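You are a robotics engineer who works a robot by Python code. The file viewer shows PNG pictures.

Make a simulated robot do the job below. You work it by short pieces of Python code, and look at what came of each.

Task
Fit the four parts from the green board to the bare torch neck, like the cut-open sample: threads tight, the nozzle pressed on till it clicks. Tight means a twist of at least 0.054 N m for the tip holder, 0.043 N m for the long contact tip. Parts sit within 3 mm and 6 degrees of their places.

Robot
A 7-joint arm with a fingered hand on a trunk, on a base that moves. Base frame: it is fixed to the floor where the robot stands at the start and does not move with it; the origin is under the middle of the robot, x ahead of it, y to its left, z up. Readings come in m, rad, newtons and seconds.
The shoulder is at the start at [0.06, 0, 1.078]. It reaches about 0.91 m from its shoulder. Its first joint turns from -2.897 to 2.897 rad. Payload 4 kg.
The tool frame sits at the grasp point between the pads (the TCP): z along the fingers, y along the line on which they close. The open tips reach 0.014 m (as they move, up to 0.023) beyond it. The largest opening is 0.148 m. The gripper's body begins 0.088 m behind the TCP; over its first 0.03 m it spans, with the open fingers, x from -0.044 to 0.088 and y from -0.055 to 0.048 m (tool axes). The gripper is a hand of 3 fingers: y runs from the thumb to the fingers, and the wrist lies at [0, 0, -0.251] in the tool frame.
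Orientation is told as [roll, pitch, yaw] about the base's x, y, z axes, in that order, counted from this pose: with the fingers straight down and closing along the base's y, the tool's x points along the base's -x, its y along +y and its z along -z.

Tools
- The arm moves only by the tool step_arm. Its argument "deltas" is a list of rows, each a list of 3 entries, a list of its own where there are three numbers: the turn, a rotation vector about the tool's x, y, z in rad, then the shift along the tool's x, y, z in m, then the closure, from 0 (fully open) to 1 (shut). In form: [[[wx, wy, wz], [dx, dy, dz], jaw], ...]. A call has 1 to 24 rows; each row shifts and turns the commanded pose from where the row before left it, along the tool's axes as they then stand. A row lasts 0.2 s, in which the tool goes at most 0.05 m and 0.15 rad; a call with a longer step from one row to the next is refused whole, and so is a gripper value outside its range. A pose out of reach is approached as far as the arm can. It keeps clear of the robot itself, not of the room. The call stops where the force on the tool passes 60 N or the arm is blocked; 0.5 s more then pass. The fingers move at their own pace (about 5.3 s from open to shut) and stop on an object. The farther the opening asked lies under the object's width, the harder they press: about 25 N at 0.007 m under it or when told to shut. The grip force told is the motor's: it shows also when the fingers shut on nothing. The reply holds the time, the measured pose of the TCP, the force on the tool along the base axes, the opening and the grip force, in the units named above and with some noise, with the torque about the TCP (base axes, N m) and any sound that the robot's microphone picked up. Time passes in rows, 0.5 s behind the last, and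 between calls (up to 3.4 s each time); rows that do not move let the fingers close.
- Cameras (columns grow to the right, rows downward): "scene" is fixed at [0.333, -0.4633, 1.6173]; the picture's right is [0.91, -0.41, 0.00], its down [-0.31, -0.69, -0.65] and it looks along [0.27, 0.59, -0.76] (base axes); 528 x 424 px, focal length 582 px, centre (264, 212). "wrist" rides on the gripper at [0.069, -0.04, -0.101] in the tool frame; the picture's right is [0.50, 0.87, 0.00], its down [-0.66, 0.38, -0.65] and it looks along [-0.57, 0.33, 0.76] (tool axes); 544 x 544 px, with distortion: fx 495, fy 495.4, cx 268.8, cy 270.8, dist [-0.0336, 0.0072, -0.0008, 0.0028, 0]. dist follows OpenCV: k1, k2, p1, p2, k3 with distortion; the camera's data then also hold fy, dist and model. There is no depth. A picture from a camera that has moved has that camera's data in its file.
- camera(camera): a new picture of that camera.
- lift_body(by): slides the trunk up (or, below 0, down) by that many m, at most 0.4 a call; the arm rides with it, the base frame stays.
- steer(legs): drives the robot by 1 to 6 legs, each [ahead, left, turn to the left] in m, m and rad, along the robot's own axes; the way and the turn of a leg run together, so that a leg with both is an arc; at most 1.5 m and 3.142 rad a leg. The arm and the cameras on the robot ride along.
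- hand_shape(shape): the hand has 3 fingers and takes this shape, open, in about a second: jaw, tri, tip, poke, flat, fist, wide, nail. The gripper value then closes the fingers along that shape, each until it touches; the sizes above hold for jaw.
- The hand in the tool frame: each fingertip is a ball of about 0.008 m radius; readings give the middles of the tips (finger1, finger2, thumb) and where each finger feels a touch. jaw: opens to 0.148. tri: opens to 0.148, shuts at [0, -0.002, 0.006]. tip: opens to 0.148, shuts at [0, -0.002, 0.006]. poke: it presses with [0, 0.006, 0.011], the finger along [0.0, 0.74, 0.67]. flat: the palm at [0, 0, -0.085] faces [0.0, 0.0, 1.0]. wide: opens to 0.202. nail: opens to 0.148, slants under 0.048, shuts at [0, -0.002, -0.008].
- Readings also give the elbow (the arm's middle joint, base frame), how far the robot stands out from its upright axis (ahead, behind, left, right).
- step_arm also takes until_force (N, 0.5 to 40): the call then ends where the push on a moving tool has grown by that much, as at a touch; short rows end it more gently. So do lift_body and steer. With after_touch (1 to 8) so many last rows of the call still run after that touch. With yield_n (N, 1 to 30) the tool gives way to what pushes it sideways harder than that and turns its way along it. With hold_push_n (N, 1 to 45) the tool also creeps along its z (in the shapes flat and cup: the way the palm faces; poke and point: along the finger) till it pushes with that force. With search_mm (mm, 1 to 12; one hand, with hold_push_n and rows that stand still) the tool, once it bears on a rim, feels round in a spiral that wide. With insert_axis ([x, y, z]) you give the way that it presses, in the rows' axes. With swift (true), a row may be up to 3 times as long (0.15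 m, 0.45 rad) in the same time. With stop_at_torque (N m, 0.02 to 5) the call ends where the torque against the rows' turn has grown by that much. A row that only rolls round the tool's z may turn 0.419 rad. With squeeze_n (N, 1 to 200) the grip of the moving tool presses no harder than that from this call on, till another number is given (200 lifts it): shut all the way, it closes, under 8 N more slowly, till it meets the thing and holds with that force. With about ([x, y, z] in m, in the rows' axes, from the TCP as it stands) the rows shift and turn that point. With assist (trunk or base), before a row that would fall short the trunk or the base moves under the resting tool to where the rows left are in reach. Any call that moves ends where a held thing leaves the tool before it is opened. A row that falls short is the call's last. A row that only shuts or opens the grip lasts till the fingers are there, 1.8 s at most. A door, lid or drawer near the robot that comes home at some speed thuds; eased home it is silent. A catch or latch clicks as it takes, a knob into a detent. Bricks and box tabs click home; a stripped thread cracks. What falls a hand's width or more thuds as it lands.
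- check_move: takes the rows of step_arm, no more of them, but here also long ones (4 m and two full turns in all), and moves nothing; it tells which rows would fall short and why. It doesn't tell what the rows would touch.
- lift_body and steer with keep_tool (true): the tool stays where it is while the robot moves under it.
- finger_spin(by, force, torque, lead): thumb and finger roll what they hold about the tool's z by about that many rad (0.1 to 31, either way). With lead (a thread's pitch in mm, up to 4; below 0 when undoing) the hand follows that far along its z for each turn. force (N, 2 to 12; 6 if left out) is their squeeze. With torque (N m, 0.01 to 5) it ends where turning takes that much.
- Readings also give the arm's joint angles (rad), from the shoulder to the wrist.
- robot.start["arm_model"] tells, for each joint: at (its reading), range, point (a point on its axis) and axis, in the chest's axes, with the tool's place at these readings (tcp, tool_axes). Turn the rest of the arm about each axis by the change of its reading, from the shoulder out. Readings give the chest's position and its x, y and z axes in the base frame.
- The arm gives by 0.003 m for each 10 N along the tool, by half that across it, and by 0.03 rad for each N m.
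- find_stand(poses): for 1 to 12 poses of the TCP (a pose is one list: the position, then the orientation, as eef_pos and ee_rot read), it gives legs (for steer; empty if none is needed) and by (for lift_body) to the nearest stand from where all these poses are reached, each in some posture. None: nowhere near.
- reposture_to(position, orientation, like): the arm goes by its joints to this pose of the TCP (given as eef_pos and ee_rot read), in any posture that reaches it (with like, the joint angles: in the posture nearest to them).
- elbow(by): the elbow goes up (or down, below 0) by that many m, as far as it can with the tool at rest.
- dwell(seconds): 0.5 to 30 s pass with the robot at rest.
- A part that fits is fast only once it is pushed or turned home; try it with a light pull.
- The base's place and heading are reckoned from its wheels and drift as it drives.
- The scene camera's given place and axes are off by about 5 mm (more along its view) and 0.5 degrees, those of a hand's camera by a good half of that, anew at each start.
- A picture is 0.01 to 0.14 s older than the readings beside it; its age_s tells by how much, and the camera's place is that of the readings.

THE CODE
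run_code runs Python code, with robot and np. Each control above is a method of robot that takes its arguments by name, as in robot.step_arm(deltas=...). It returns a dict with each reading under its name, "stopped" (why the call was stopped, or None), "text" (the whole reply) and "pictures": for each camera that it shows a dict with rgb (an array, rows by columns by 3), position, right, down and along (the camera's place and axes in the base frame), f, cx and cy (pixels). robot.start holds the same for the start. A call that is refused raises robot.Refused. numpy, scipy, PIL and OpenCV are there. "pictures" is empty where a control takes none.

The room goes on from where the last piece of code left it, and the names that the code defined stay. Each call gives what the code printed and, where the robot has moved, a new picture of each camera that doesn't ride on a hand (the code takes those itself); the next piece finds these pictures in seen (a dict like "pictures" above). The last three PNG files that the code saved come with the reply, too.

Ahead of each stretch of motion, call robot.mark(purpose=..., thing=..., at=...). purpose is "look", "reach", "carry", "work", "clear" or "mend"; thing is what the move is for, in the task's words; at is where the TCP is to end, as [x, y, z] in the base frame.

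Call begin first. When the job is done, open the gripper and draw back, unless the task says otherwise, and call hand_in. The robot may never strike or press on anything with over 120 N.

Request:
begin()

```text
The code runs in /workdir/runs/start0.
time_s: 0.0
eef_pos: [0.4433, 0.1269, 1.1749]
ee_rot: [-0.001, 0.0, 0.0]
contact_force: [-0.4, 0.2, 0.0]
wrist_torque: [0.0, -0.01, 0.02]
opening: 0.148
grasp_force: 0.1
shape: jaw
fingertips: [[0.0709, 0.0411, 0.0061], [-0.0708, 0.0406, 0.0061], [-0.0008, -0.0812, 0.0064]]
joint angles: [0.148, 0.143, 0.536, 1.501, -0.073, 1.515, -1.182]
elbow: [0.1418, 0.006, 1.4037]
trunk travel left (down, up): [-0.513, 0.077]
robot x, y, heading: [-0.0029, 0.0001, 0.001]
stands out: [0.526, 0.285, 0.309, 0.261]
chest position: [-0.0005, 0.0002, 1.0785]
chest axes: [[1.0, 0.0, 0.0], [0.0, 1.0, -0.0001], [0.0, 0.0001, 1.0]]
at 0 s; pictures: scene
```

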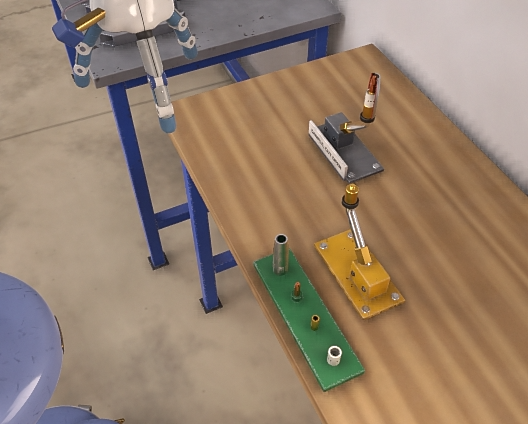

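```python
from PIL import Image
import cv2, json
print({k:v for k,v in robot.start.items() if k not in('pictures',)})
sc=robot.camera(camera='scene')['pictures']['scene']
print({k:v for k,v in sc.items() if k!='rgb'})
w=robot.camera(camera='wrist')['pictures']['wrist']
print({k:v for k,v in w.items() if k!='rgb'})
def avg(cam,n=8):
    ps=[robot.camera(camera=cam)['pictures'][cam] for i in range(n)]
    p=dict(ps[-1]); p['rgb']=np.mean([q['rgb'].astype(float) for q in ps],0).round().astype(np.uint8)
    for k in ('position','right','down','along'): p[k]=np.mean([q[k] for q in ps],0)
    return p
def crop(p,box,s,name):
    im=Image.fromarray(p['rgb']).crop(box); im=im.resize((int(im.width*s),int(im.height*s)),Image.BICUBIC); im.save(name)
S0=avg('scene',12)
crop(S0,(240,170,420,400),5,'a.png')
crop(S0,(295,60,405,190),8,'b.png')
Image.fromarray(w['rgb']).save('c.png')
```

```text
{'stopped': None, 'text': 'time_s: 0.0\neef_pos: [0.4433, 0.1269, 1.1749]\nee_rot: [-0.001, 0.0, 0.0]\ncontact_force: [-0.4, 0.2, 0.0]\nwrist_torque: [0.0, -0.01, 0.02]\nopening: 0.148\ngrasp_force: 0.1\nshape: jaw\nfingertips: [[0.0709, 0.0411, 0.0061], [-0.0708, 0.0406, 0.0061], [-0.0008, -0.0812, 0.0064]]\njoint angles: [0.148, 0.143, 0.536, 1.501, -0.073, 1.515, -1.182]\nelbow: [0.1418, 0.006, 1.4037]\ntrunk travel left (down, up): [-0.513, 0.077]\nrobot x, y, heading: [-0.0029, 0.0001, 0.001]\nstands out: [0.526, 0.285, 0.309, 0.261]\nchest position: [-0.0005, 0.0002, 1.0785]\nchest axes: [[1.0, 0.0, 0.0], [0.0, 1.0, -0.0001], [0.0, 0.0001, 1.0]]', 'time_s': 0.0, 'eef_pos': [0.4433, 0.1269, 1.1749], 'ee_rot': [-0.001, 0.0, 0.0], 'contact_force': [-0.4, 0.2, 0.0], 'wrist_torque': [0.0, -0.01, 0.02], 'opening': 0.148, 'grasp_force': 0.1, 'shape': 'jaw', 'fingertips': [[0.0709, 0.0411, 0.0061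], [-0.0708, 0.0406, 0.0061], [-0.0008, -0.0812, 0.0064]], 'joint angles': [0.148, 0.143, 0.536, 1.501, -0.073, 1.515, -1.182], 'elbow': [0.1418, 0.006, 1.4037], 'trunk travel left (down, up)': [-0.513, 0.077], 'robot x, y, heading': [-0.0029, 0.0001, 0.001], 'stands out': [0.526, 0.285, 0.309, 0.261], 'chest position': [-0.0005, 0.0002, 1.0785], 'chest axes': [[1.0, 0.0, 0.0], [0.0, 1.0, -0.0001], [0.0, 0.0001, 1.0]], 'arm_model': {'at': [0.14765, 0.14382, 0.53617, 1.50151, -0.07295, 1.51582, -1.18229], 'range': [[-2.86234, 2.86234], [-1.46608, 2.05949], [-2.56563, 2.56563], [0.03491, 2.56563], [-2.86234, 2.86234], [-2.00713, 2.00713], [-3.00197, 3.00197]], 'point': [[0.06, -0.0001, -0.1617], [0.06, -0.0001, 0.0002], [0.0743, -0.0022, 0.1001], [0.1411, 0.0067, 0.3288], [0.2396, 0.044, 0.3596], [0.4429, 0.1271, 0.3476], [0.4429, 0.1271, 0.2776]], 'axis': [[0.0, 0.0001, -1.0], [0.1471, 0.9891, 0.0001], [0.1417, -0.0212, 0.9897], [-0.3736, 0.9247, 0.0733], [0.9243, 0.3777, -0.0544], [-0.3783, 0.9257, 0.0005], [0.0003, 0.0007, -1.0]], 'slides': [False, False, False, False, False, False, False], 'tcp': [0.443, 0.1272, 0.0969], 'tool_axes': [[-1.0, 0.0006, -0.0003], [0.0006, 1.0, 0.0007], [0.0003, 0.0007, -1.0]]}}
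{'position': array([ 0.333 , -0.4633,  1.6173]), 'right': array([ 0.9117, -0.4109,  0.    ]), 'down': array([-0.3128, -0.694 , -0.6485]), 'along': array([ 0.2665,  0.5912, -0.7612]), 'f': 582.5, 'cx': 264.0, 'cy': 212.0, 'age_s': 0.032}
{'position': array([0.3745, 0.0886, 1.2746]), 'right': array([-4.999e-01,  8.660e-01, -4.000e-04]), 'down': array([0.6559, 0.3789, 0.6528]), 'along': array([ 0.5655,  0.3261, -0.7575]), 'f': 495.0, 'cx': 268.8, 'cy': 270.8, 'fy': 495.4, 'dist': array([-0.0336,  0.0072, -0.0008,  0.0028,  0.    ]), 'model': 'radial', 'age_s': 0.037}
at 0 s; pictures: a.png, b.png, c.png
```

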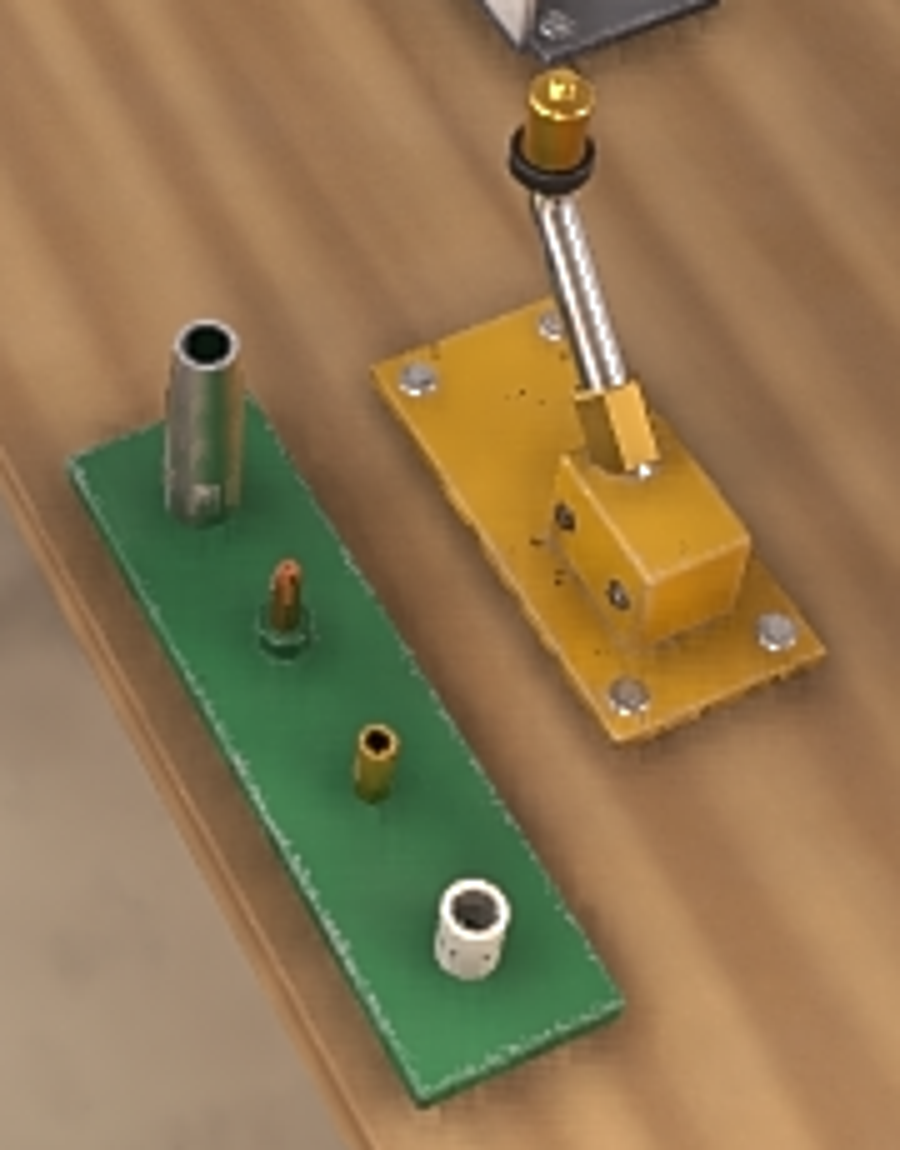

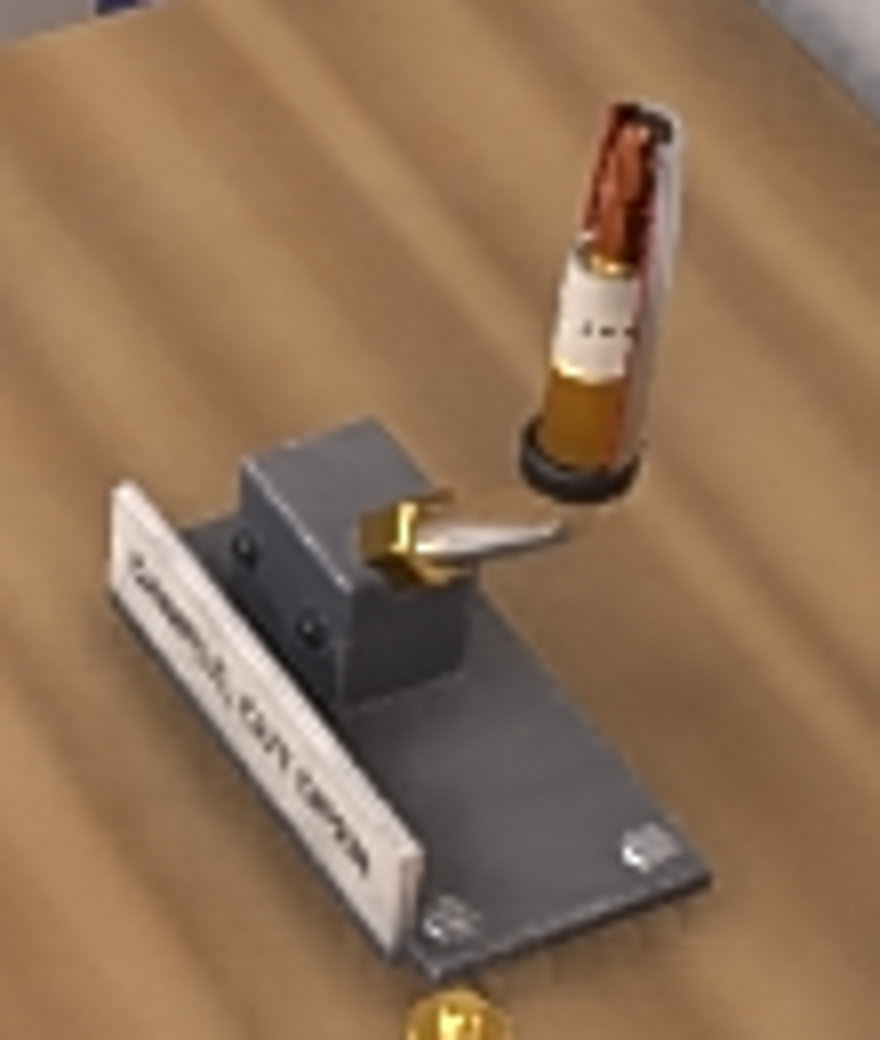

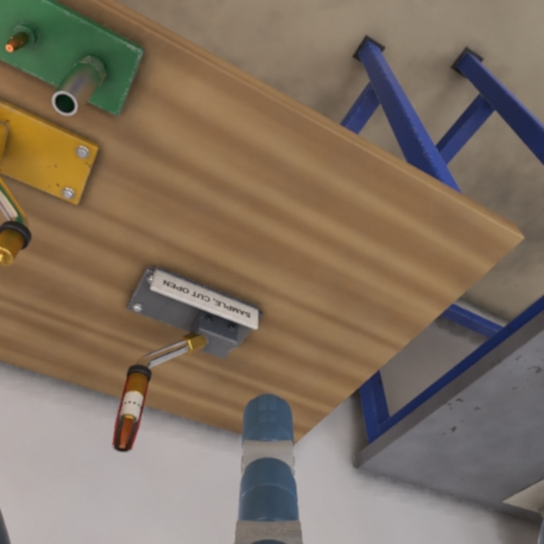

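```python
W0=avg('wrist',12)
def grid(p,box,s,name,step=10,rot=False,marks=()):
    from PIL import ImageDraw
    im=Image.fromarray(p['rgb']).crop(box); im=im.resize((int(im.width*s),int(im.height*s)),Image.BICUBIC)
    d=ImageDraw.Draw(im)
    # coordinates: pixel index coordinates (pixel centre = integer)
    for x in range((box[0]//step+1)*step,box[2],step):
        X=(x+0.5-box[0])*s; d.line([(X,0),(X,8)],fill=(0,255,255)); d.text((X+2,8),str(x),fill=(0,255,255))
        for y in range((box[1]//step+1)*step,box[3],step):
            Y=(y+0.5-box[1])*s; d.point([(X,Y),(X+1,Y),(X,Y+1),(X-1,Y),(X,Y-1)],fill=(0,255,255))
    for y in range((box[1]//step+1)*step,box[3],step):
        Y=(y+0.5-box[1])*s; d.line([(0,Y),(8,Y)],fill=(0,255,255)); d.text((10,Y-5),str(y),fill=(0,255,255))
    for m in marks:
        m=np.atleast_2d(m)
        for u,v in m:
            X=(u+0.5-box[0])*s;Y=(v+0.5-box[1])*s
            d.ellipse([X-1,Y-1,X+1,Y+1],fill=(255,0,255))
    if rot: im=im.rotate(180)
    im.save(name)
grid(W0,(95,345,175,460),9,'a.png')
grid(W0,(0,10,150,130),7,'b.png')
grid(W0,(0,130,110,280),7,'c.png')
```

```text
at 0 s; pictures: a.png, b.png, c.png
```

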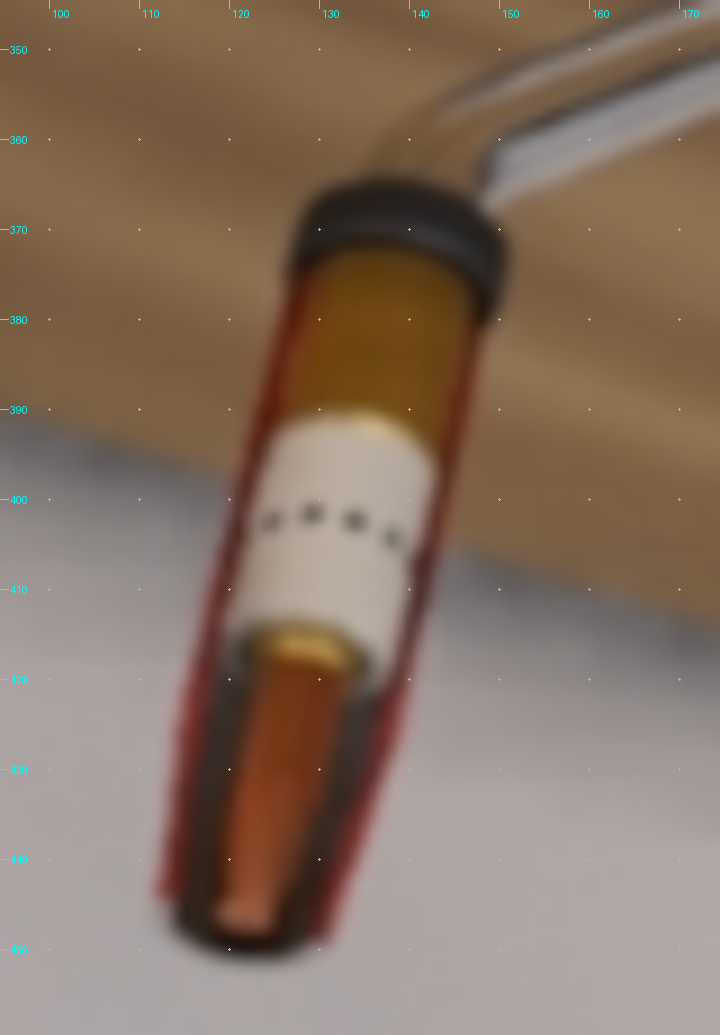

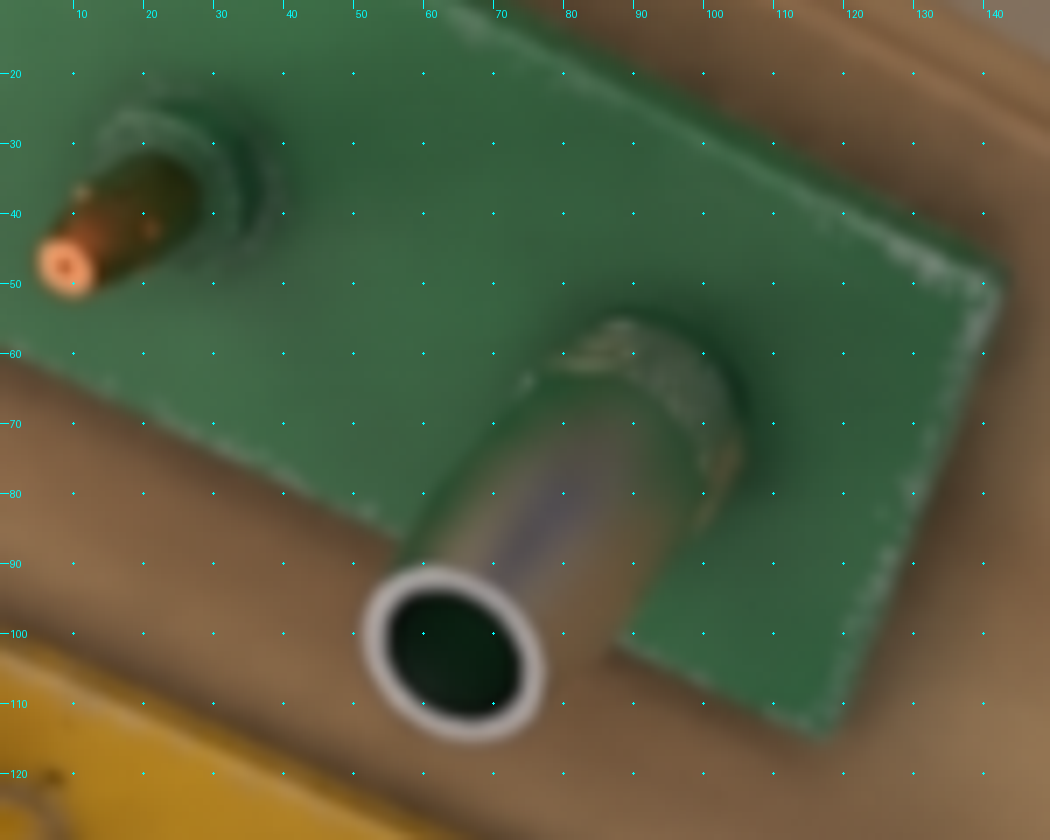

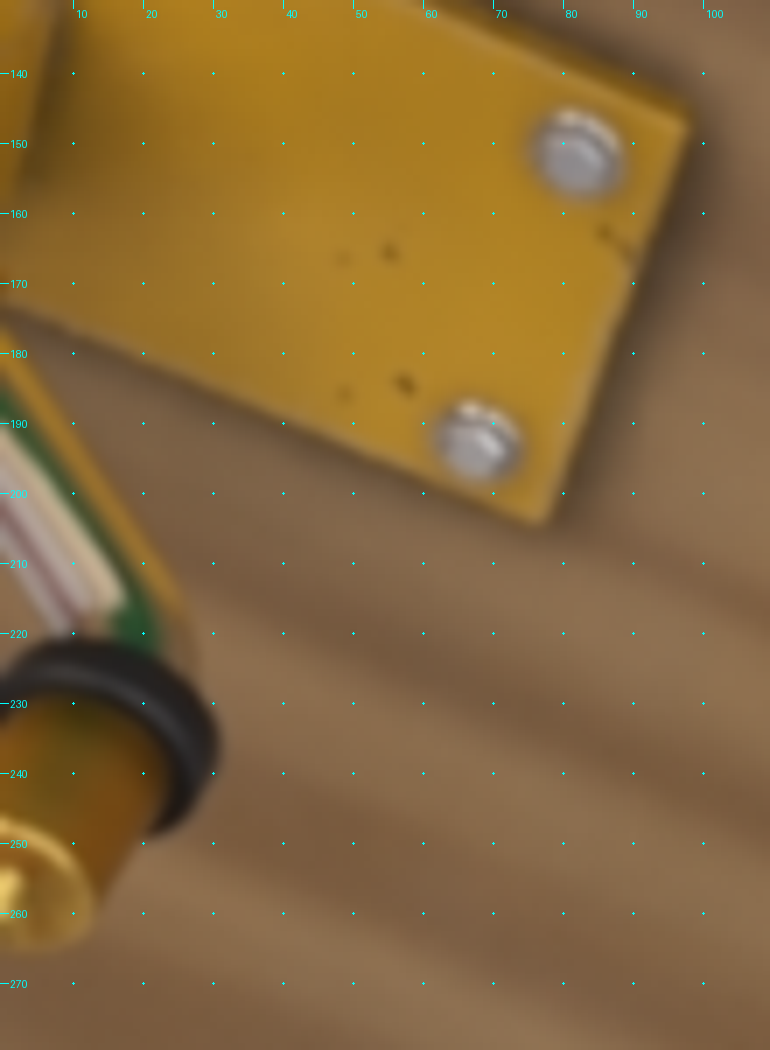

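```python
grid(S0,(250,222,330,312),11,'a.png')
grid(S0,(300,305,375,395),11,'b.png')
grid(S0,(310,175,385,260),11,'c.png')
```

```text
at 0 s; pictures: a.png, b.png, c.png
```

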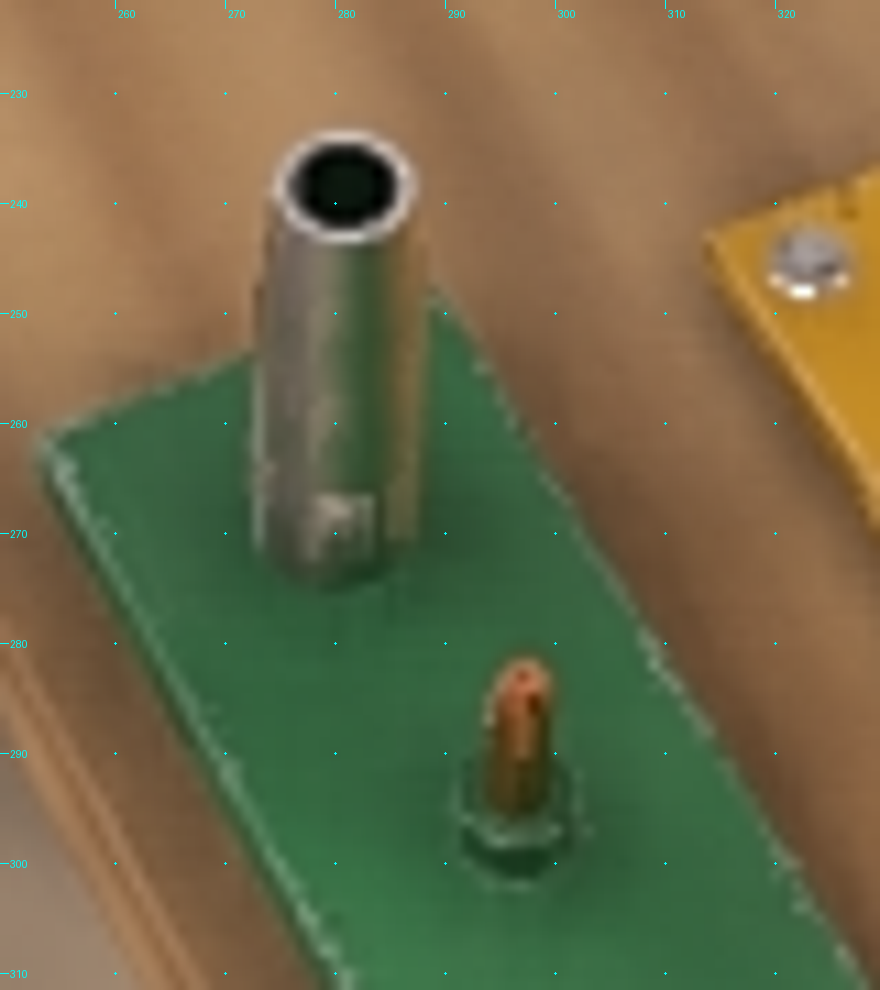

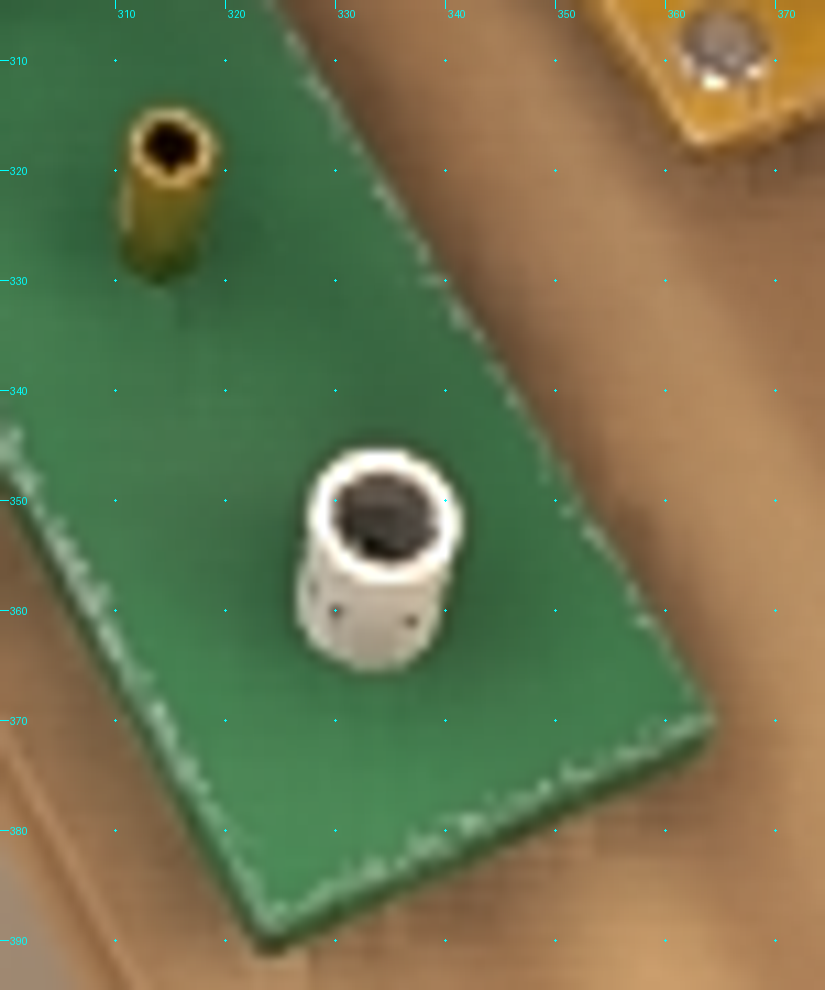

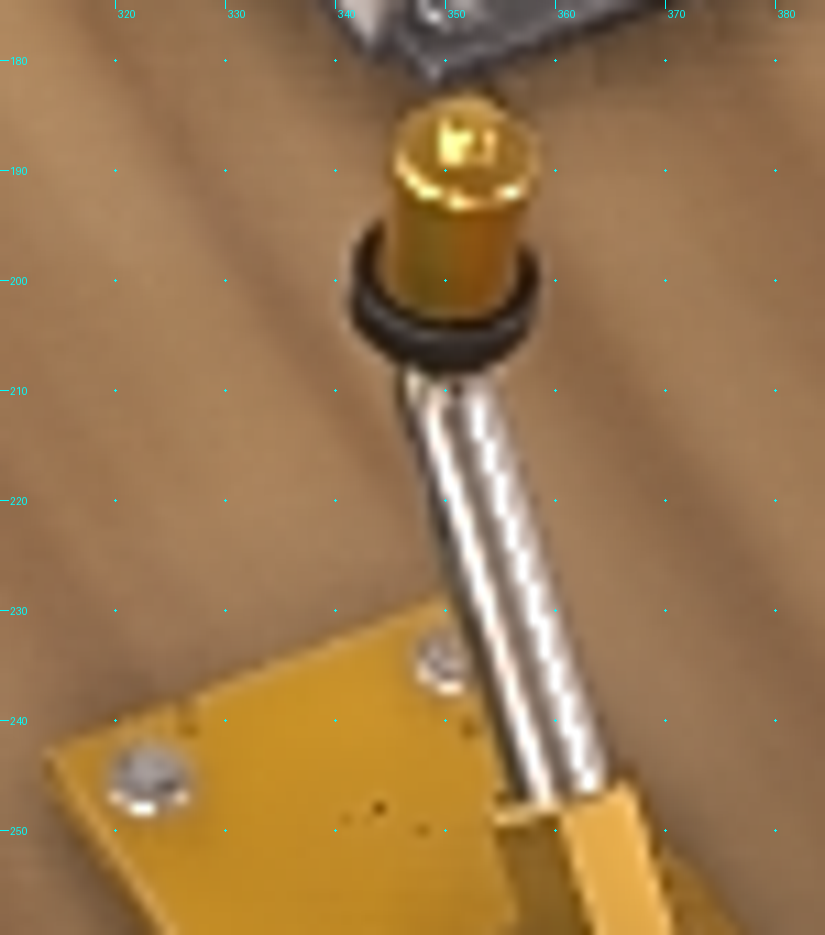

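```python
from scipy.spatial.transform import Rotation as Rot
np.set_printoptions(precision=4,suppress=True,linewidth=150)
def Kd(p):
    K=np.array([[p['f'],0,p['cx']],[0,p.get('fy',p['f']),p['cy']],[0,0,1.]]); d=np.array(p.get('dist',np.zeros(5)),float); return K,d
def Rc(p):
    M=np.array([p['right'],p['down'],p['along']]).T
    u,s,vt=np.linalg.svd(M); return u@vt
OFF=0.0
def ray(p,uv):
    K,d=Kd(p); x=cv2.undistortPoints(np.array([[uv]],float)+OFF,K,d)[0,0]
    v=Rc(p)@np.array([x[0],x[1],1]); return np.array(p['position'],float),v/np.linalg.norm(v)
def proj(p,X):
    K,d=Kd(p); X=np.atleast_2d(X); Xc=(X-p['position'])@Rc(p)
    return cv2.projectPoints(Xc.reshape(-1,1,3),np.zeros(3),np.zeros(3),K,d)[0].reshape(-1,2)-OFF
def tri(obs):
    A=np.zeros((3,3));b=np.zeros(3);rs=[ray(p,uv) for p,uv in obs]
    for o,v in rs:
        M=np.eye(3)-np.outer(v,v);A+=M;b+=M@o
    X=np.linalg.solve(A,b)
    return X,np.array([np.linalg.norm(np.cross(X-o,v)) for o,v in rs])
def onz(p,uv,z):
    o,v=ray(p,uv); return o+v*(z-o[2])/v[2]
pairs={'nozzle':((280.9,238.4),(64.4,103)),'tip':((297.1,283.2),(8.8,47.7)),'boardc':((253,261.5),(142.5,51)),'bolt1':((323.2,244.5),(81.5,153.2)),'bolt2':((350,234),(67.2,194)),'ycorner':((313.5,243),(98,147)),'neck':((351.9,188.6),(1,256)),'spot':((344,248),(57.3,184.4))}
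for k,(a,b) in pairs.items(): print(k,*tri([(S0,a),(W0,b)]))
```

```text
nozzle [0.5813 0.0269 0.9088] [0.0014 0.0014]
tip [ 0.5822 -0.0319  0.8658] [0.0012 0.0012]
boardc [0.5476 0.06   0.8254] [0.0014 0.0014]
bolt1 [0.6701 0.0421 0.8269] [0.0015 0.0015]
bolt2 [0.7229 0.0425 0.8284] [0.0009 0.0009]
ycorner [0.658  0.0542 0.8229] [0.0017 0.0017]
neck [0.6983 0.026  0.9699] [0.0015 0.0015]
spot [0.7088 0.0278 0.8252] [0.0075 0.0075]
at 0 s; pictures: none, as the robot has not moved
```

```python
for k,uv in {'nozbase':(280.1,269),'tipbase':(296.5,297.5),'holdbase':(314,326.8),'difbase':(333.2,359.3),'c1':(324,389),'c2':(364.5,370),'c0':(253,261.5)}.items(): print(k,onz(S0,uv,0.825))
for z in (0.845,0.85,0.855,0.86): print(z,onz(S0,(315.1,317.8),z),onz(S0,(334.6,351.5),z))
def dist(p,X): return (np.array(X)-p['position'])@p['along']
print('holder d',8*dist(S0,[.58,-.09,.85])/582.5,'dif d',14*dist(S0,[.58,-.15,.85])/582.5,9.8*dist(S0,[.58,-.15,.85])/582.5,'neck',13*dist(S0,[.6983,.026,.97])/582.5,'noz',16*dist(S0,[.58,.027,.86])/582.5,'tip',6*dist(S0,[.58,-.03,.85])/582.5)
grid(S0,(350,65,390,130),15,'a.png',step=5)
X,e=tri([(S0,(374.5,76)),(W0,(121.8,446.3))]);print(X,e)
for z in np.arange(0.93,1.04,0.005): print(round(z,3),proj(W0,[X[0],X[1],z]),proj(W0,[X[0]-.01,X[1],z]))
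```

```text
nozbase [0.5838 0.0285 0.825 ]
tipbase [ 0.5841 -0.0318  0.825 ]
holdbase [ 0.5853 -0.0897  0.825 ]
difbase [ 0.5862 -0.1491  0.825 ]
c1 [ 0.5524 -0.1838  0.825 ]
c2 [ 0.6196 -0.1825  0.825 ]
c0 [0.5491 0.0608 0.825 ]
0.845 [ 0.5875 -0.0863  0.845 ] [ 0.5875 -0.1471  0.845 ]
0.85 [ 0.5858 -0.0887  0.85  ] [ 0.5859 -0.1492  0.85  ]
0.855 [ 0.5842 -0.0912  0.855 ] [ 0.5842 -0.1512  0.855 ]
0.86 [ 0.5825 -0.0936  0.86  ] [ 0.5826 -0.1533  0.86  ]
holder d 0.011956590145922746 dif d 0.020071486832618023 0.014050040782832616 neck 0.019625009115879825 noz 0.02560405479828326 tip 0.009332819433476395
[0.8251 0.1851 1.0287] [0.0025 0.0025]
0.93 [[141.6203 367.2553]] [[144.7903 362.3241]]
0.935 [[140.7555 370.8708]] [[143.9372 365.9453]]
0.94 [[139.8795 374.5356]] [[143.0728 369.6164]]
0.945 [[138.992  378.2506]] [[142.1969 373.3384]]
0.95 [[138.0928 382.0168]] [[141.3094 377.1123]]
0.955 [[137.1818 385.8353]] [[140.41   380.9392]]
0.96 [[136.2586 389.707 ]] [[139.4985 384.8202]]
0.965 [[135.323 393.633]] [[138.5746 388.7563]]
0.97 [[134.3749 397.6146]] [[137.6381 392.7488]]
0.975 [[133.4139 401.6527]] [[136.6888 396.7987]]
0.98 [[132.4398 405.7487]] [[135.7263 400.9074]]
0.985 [[131.4523 409.9036]] [[134.7505 405.0759]]
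0.99 [[130.4512 414.1186]] [[133.761  409.3056]]
0.995 [[129.4362 418.3952]] [[132.7576 413.5978]]
1.0 [[128.407  422.7345]] [[131.74   417.9538]]
1.005 [[127.3634 427.1379]] [[130.7079 422.375 ]]
1.01 [[126.3049 431.6068]] [[129.661  426.8627]]
1.015 [[125.2314 436.1425]] [[128.599  431.4186]]
1.02 [[124.1426 440.7466]] [[127.5216 436.044 ]]
1.025 [[123.038  445.4205]] [[126.4284 440.7405]]
1.03 [[121.9174 450.1658]] [[125.3191 445.5097]]
1.035 [[120.7803 454.984 ]] [[124.1934 450.3531]]
at 0 s; pictures: a.png
```

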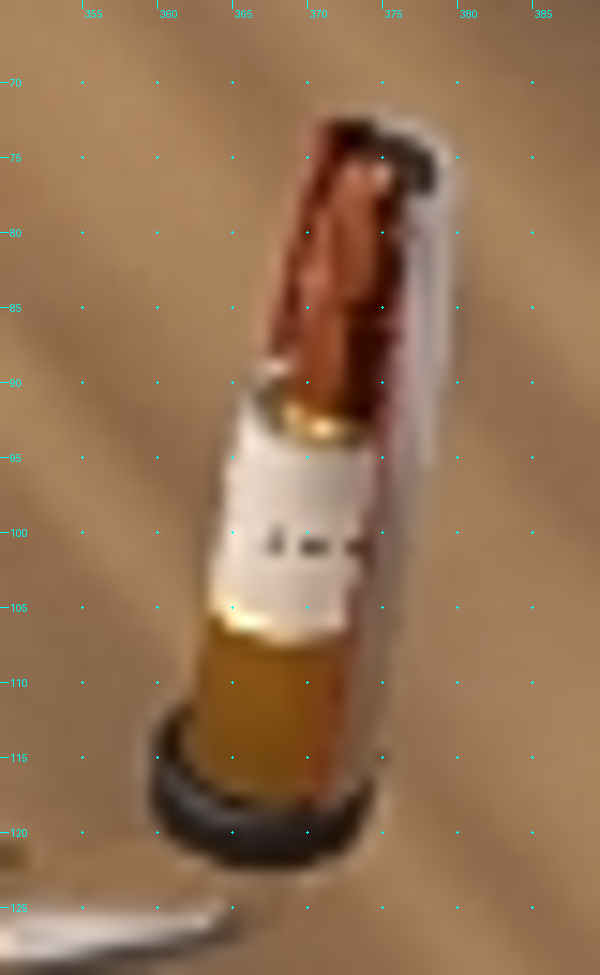

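```python
r=robot.find_stand(poses=[[0.585,-0.089,0.85,0,0,0],[0.585,-0.149,0.85,0,0,0],[0.698,0.026,1.13,0,0,0],[0.698,0.026,0.99,0,0,0]]); print(r['text'])
rs=[robot.camera(camera='wrist') for i in range(10)]
print(rs[0].keys()); print(rs[0]['text'])
print(np.array([r['pictures']['wrist']['position'] for r in rs]))
print(onz(S0,(172,101),0.817),onz(S0,(327,423),0.817),onz(S0,(211,305),0.0))
for z in (0.1,0.2,0.3,0.4): print(z,onz(S0,(120,422),z))
for z in (1.0,1.1,1.2): print(z,onz(S0,(62,345),z))
crop(S0,(0,0,528,424),2,'a.png')
```

```text
legs: [[0.225, 0.0, 0.0]]
by: 0.0
dict_keys(['stopped', 'text', 'taken', 'pictures'])
taken
[[0.3745 0.0886 1.2746]
 [0.3745 0.0886 1.2746]
 [0.3745 0.0886 1.2746]
 [0.3745 0.0886 1.2746]
 [0.3745 0.0886 1.2746]
 [0.3745 0.0886 1.2746]
 [0.3745 0.0886 1.2746]
 [0.3745 0.0886 1.2746]
 [0.3745 0.0886 1.2746]
 [0.3745 0.0886 1.2746]]
[0.5615 0.5262 0.817 ] [ 0.5353 -0.226   0.817 ] [ 0.5829  0.5051 -0.    ]
0.1 [0.2237 0.2116 0.1   ]
0.2 [0.2309 0.1671 0.2   ]
0.3 [0.2381 0.1227 0.3   ]
0.4 [0.2453 0.0782 0.4   ]
1.0 [ 0.2508 -0.0728  1.    ]
1.1 [ 0.2641 -0.136   1.1   ]
1.2 [ 0.2774 -0.1993  1.2   ]
at 0 s; pictures: scene, a.png
```

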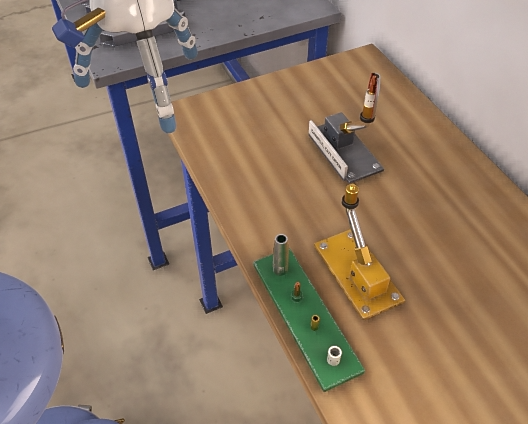

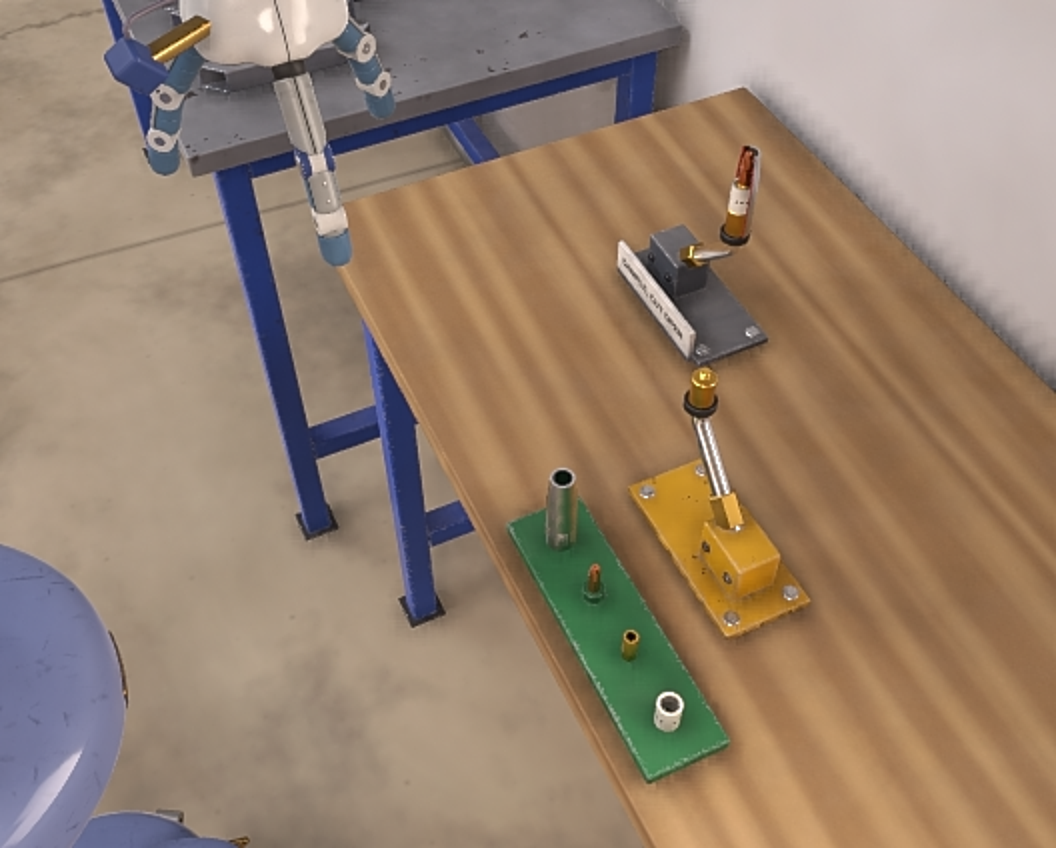

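```python
R0=np.diag([-1.,1,-1])
def Rof(rpy): return Rot.from_euler('xyz',rpy).as_matrix()@R0
st=dict(robot.start)
def rows_from(p,R,poses,jaws):
    rows=[]
    for (q,Q),j in zip(poses,jaws):
        w=Rot.from_matrix(R.T@Q).as_rotvec(); d=R.T@(np.array(q)-p)
        rows.append([w.tolist(),d.tolist(),float(j)]); p=np.array(q);R=Q
    return rows
for dx in (0.12,0.16,0.19):
    P=[np.array(a)-[dx,0,0] for a in ([0.585,-0.089,0.85],[0.698,0.026,0.99],[0.585,-0.149,0.85],[0.583,0.028,0.9],[0.698,0.026,1.13])]
    print(dx,robot.check_move(deltas=rows_from(np.array(st['eef_pos']),Rof(st['ee_rot']),[(q,R0) for q in P],[0]*5))['text'])
```

```text
0.12 every row is in reach
fingertips at the last pose, as now bent (base frame): [[0.507, 0.067, 1.124], [0.649, 0.067, 1.124], [0.578, -0.056, 1.124]]
0.16 every row is in reach
fingertips at the last pose, as now bent (base frame): [[0.467, 0.067, 1.124], [0.609, 0.067, 1.124], [0.538, -0.056, 1.124]]
0.19 every row is in reach
fingertips at the last pose, as now bent (base frame): [[0.437, 0.068, 1.124], [0.579, 0.067, 1.124], [0.508, -0.056, 1.123]]
at 0 s; pictures: scene
```

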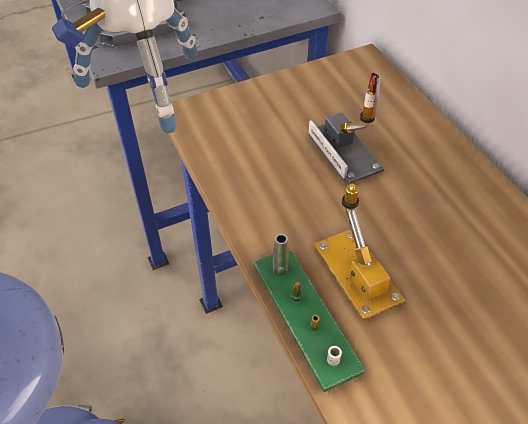

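```python
log=[]
def upd(r,show=True):
    global st
    st=r; log.append(r)
    if show: print(r['text'])
    return r
robot.mark(purpose='reach',thing='tip holder',at=[0.585,-0.089,0.85])
upd(robot.steer(legs=[[0.15,0,0]]))
upd(robot.hand_shape(shape='tip'))
W1=avg('wrist',8); W1['st']=st
crop(W1,(0,0,544,544),2,'a.png')
```

```text
time_s: 1.9
eef_pos: [0.5955, 0.1258, 1.1744]
ee_rot: [-0.001, 0.0, 0.0]
contact_force: [0.3, -0.7, 0.1]
wrist_torque: [-0.03, 0.0, 0.01]
opening: 0.148
grasp_force: 0.1
shape: jaw
fingertips: [[0.0709, 0.0411, 0.0061], [-0.0708, 0.0406, 0.0061], [-0.0008, -0.0812, 0.0064]]
joint angles: [0.148, 0.143, 0.536, 1.501, -0.073, 1.517, -1.182]
elbow: [0.2917, 0.0077, 1.4092]
trunk travel left (down, up): [-0.513, 0.077]
robot x, y, heading: [0.1513, -0.0047, 0.002]
stands out: [0.526, 0.289, 0.309, 0.262]
chest position: [0.1519, -0.0005, 1.0785]
chest axes: [[1.0, 0.0007, -0.0002], [-0.0007, 1.0, -0.0001], [0.0002, 0.0001, 1.0]]
time_s: 2.8
eef_pos: [0.5951, 0.1265, 1.1744]
ee_rot: [-0.001, 0.0, 0.0]
contact_force: [0.4, -0.2, -0.2]
wrist_torque: [0.02, 0.0, 0.02]
opening: 0.148
grasp_force: 0.0
shape: tip
fingertips: [[0.0709, 0.0411, 0.0061], [-0.0708, 0.0406, 0.0061], [-0.0008, -0.0812, 0.0064]]
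joint angles: [0.148, 0.143, 0.536, 1.501, -0.073, 1.515, -1.182]
elbow: [0.2917, 0.0077, 1.4092]
trunk travel left (down, up): [-0.513, 0.077]
robot x, y, heading: [0.151, -0.0047, 0.002]
stands out: [0.526, 0.288, 0.309, 0.262]
chest position: [0.1529, -0.0022, 1.0773]
chest axes: [[1.0, 0.0007, 0.0], [-0.0007, 1.0, -0.0001], [0.0, 0.0001, 1.0]]
at 3 s; pictures: scene, a.png
```

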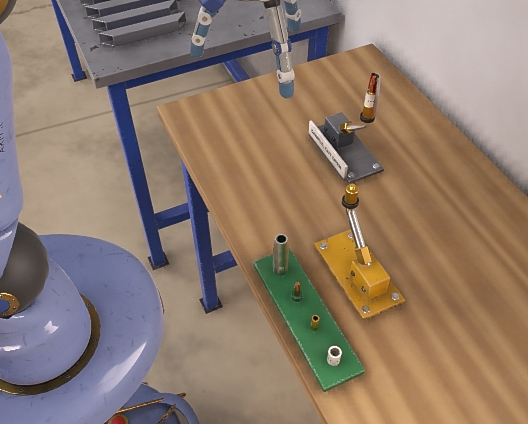

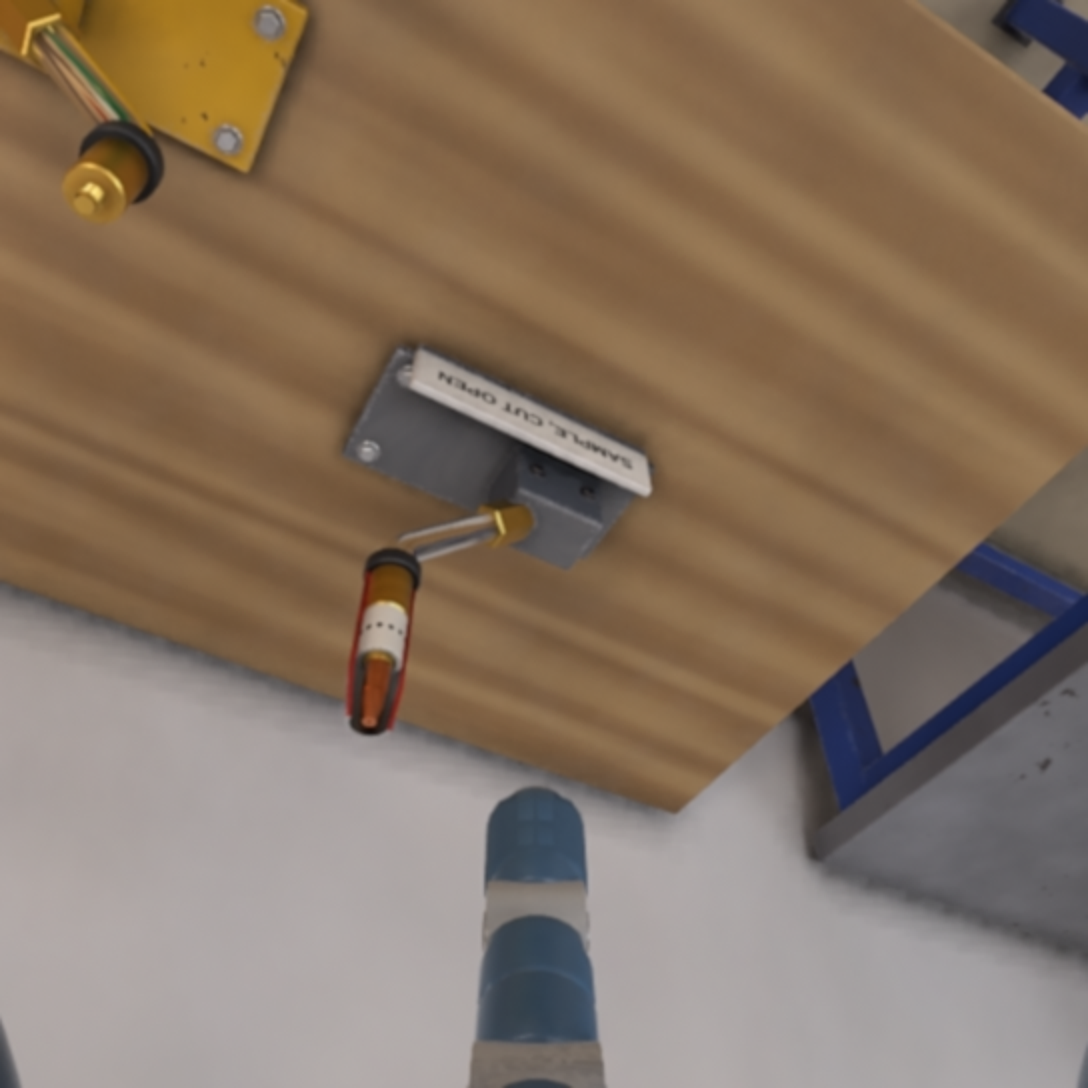

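```python
print(W1['position']-np.array(st['eef_pos']))
cmd={'p':np.array([0.5953,0.1262,1.1744]),'R':Rof(st['ee_rot']),'j':0.0}
def jaw(o): return float(np.clip(1-o/0.148,0,1))
def ease(n):
    t=np.arange(1,n+1)/n; return 3*t**2-2*t**3
def go(p,R=None,j=None,n=None,via=None,show=True,lin=False,hold=0,**kw):
    p=np.array(p,float); p0=cmd['p'];Ra=cmd['R'];R=Ra if R is None else R; j0=cmd['j']; j=j0 if j is None else j
    if n is None: n=max(3,int(np.ceil(np.linalg.norm(p-p0)/0.022)))
    s=np.arange(1,n+1)/n if lin else ease(n); w=Rot.from_matrix(Ra.T@R).as_rotvec()
    C=[p0]+[np.array(v,float) for v in (via or [])]+[p]
    def bez(t):
        c=C
        while len(c)>1: c=[a*(1-t)+b*t for a,b in zip(c[:-1],c[1:])]
        return c[0]
    poses=[(bez(t),Ra@Rot.from_rotvec(w*t).as_matrix()) for t in s]
    js=[j0+(j-j0)*(i+1)/n for i in range(n)]
    rows=rows_from(p0,Ra,poses,js)+[[[0,0,0],[0,0,0],j]]*hold
    r=robot.step_arm(deltas=rows,**kw); upd(r,show)
    cmd.update(p=p,R=R,j=j)
    if r['stopped']: cmd['p']=np.array(r['eef_pos']); print('STOPPED',r['stopped'])
    return r
def wpic(name='a.png',n=8):
    W=avg('wrist',n); W['st']=st; W['cmd']=dict(cmd); crop(W,(0,0,544,544),2,name); print('cam-tcp',W['position']-np.array(st['eef_pos']),'cam-cmd',W['position']-cmd['p']); return W
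go([0.587,-0.06,1.0],R=R0,j=jaw(0.07),n=14)
W2=wpic()
```

```text
[-0.0687 -0.039   0.1013]
time_s: 6.1
eef_pos: [0.5875, -0.058, 0.9989]
ee_rot: [-0.001, 0.0, 0.0]
contact_force: [0.7, -0.4, 0.8]
wrist_torque: [-0.01, 0.0, -0.01]
opening: 0.0647
grasp_force: 0.1
shape: tip
fingertips: [[0.0315, 0.0183, 0.0053], [-0.0312, 0.0177, 0.0055], [0.0006, -0.0401, 0.0047]]
joint angles: [0.433, 0.175, 0.307, 2.007, -0.063, 0.969, -1.665]
elbow: [0.3025, -0.0305, 1.4031]
joints allow a turn about the tool's z of: [4.712, -1.396]
trunk travel left (down, up): [-0.513, 0.077]
robot x, y, heading: [0.151, -0.0047, 0.002]
stands out: [0.504, 0.288, 0.309, 0.262]
chest position: [0.153, -0.0023, 1.0773]
chest axes: [[1.0, 0.0007, -0.0001], [-0.0007, 1.0, 0.0], [0.0001, 0.0, 1.0]]
cam-tcp [-0.0691 -0.0396  0.1017] cam-cmd [-0.0686 -0.0376  0.1006]
at 6 s; pictures: scene, a.png
```

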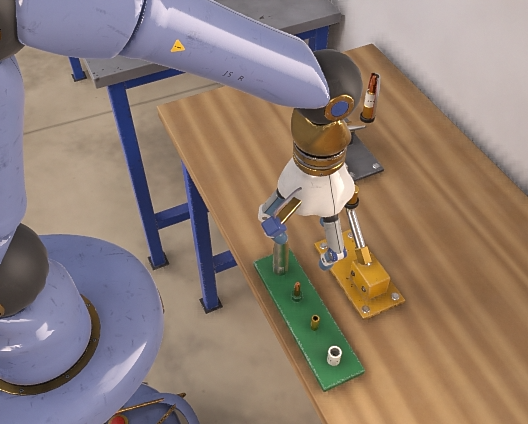

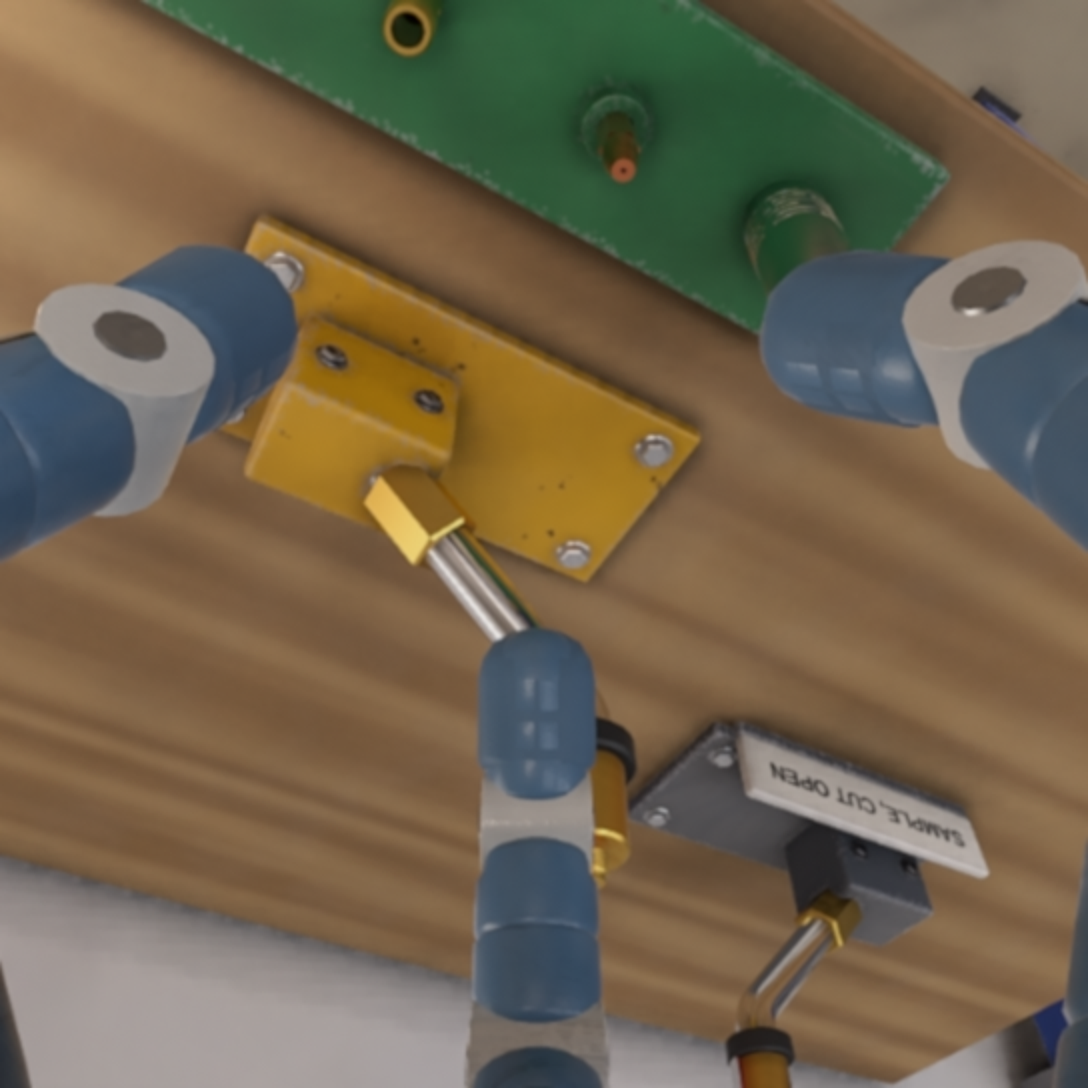

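```python
print(tri([(S0,(315.1,317.8)),(W2,(204,13.5))]), onz(W2,(204,13.5),0.85))
print(tri([(S0,(297.1,283.2)),(W0,(8.8,47.7)),(W2,(311.3,84.6))]))
go([0.584,-0.090,0.885],j=jaw(0.036),n=9,via=[[0.584,-0.090,0.94]])
W3=wpic()
```

```text
(array([ 0.5815, -0.0947,  0.8622]), array([0.0003, 0.0003])) [ 0.5844 -0.0945  0.85  ]
(array([ 0.583 , -0.0335,  0.8643]), array([0.0026, 0.0015, 0.0032]))
time_s: 8.3
eef_pos: [0.5843, -0.0908, 0.883]
ee_rot: [-0.001, 0.0, 0.0]
contact_force: [-0.2, -0.6, -0.3]
wrist_torque: [0.0, 0.01, 0.0]
opening: 0.0347
grasp_force: 0.0
shape: tip
fingertips: [[0.0158, 0.0094, 0.0032], [-0.0159, 0.01, 0.0029], [0.0006, -0.0218, 0.0046]]
joint angles: [0.445, 0.405, 0.241, 2.117, -0.159, 0.637, -1.665]
elbow: [0.3668, -0.0649, 1.3747]
joints allow a turn about the tool's z of: [5.76, -2.094]
trunk travel left (down, up): [-0.513, 0.077]
robot x, y, heading: [0.151, -0.0047, 0.002]
stands out: [0.492, 0.288, 0.309, 0.262]
chest position: [0.1529, -0.0023, 1.0773]
chest axes: [[1.0, 0.0007, 0.0], [-0.0007, 1.0, 0.0], [0.0, 0.0, 1.0]]
cam-tcp [-0.068  -0.0395  0.1012] cam-cmd [-0.0677 -0.0403  0.0992]
at 8 s; pictures: scene, a.png
```

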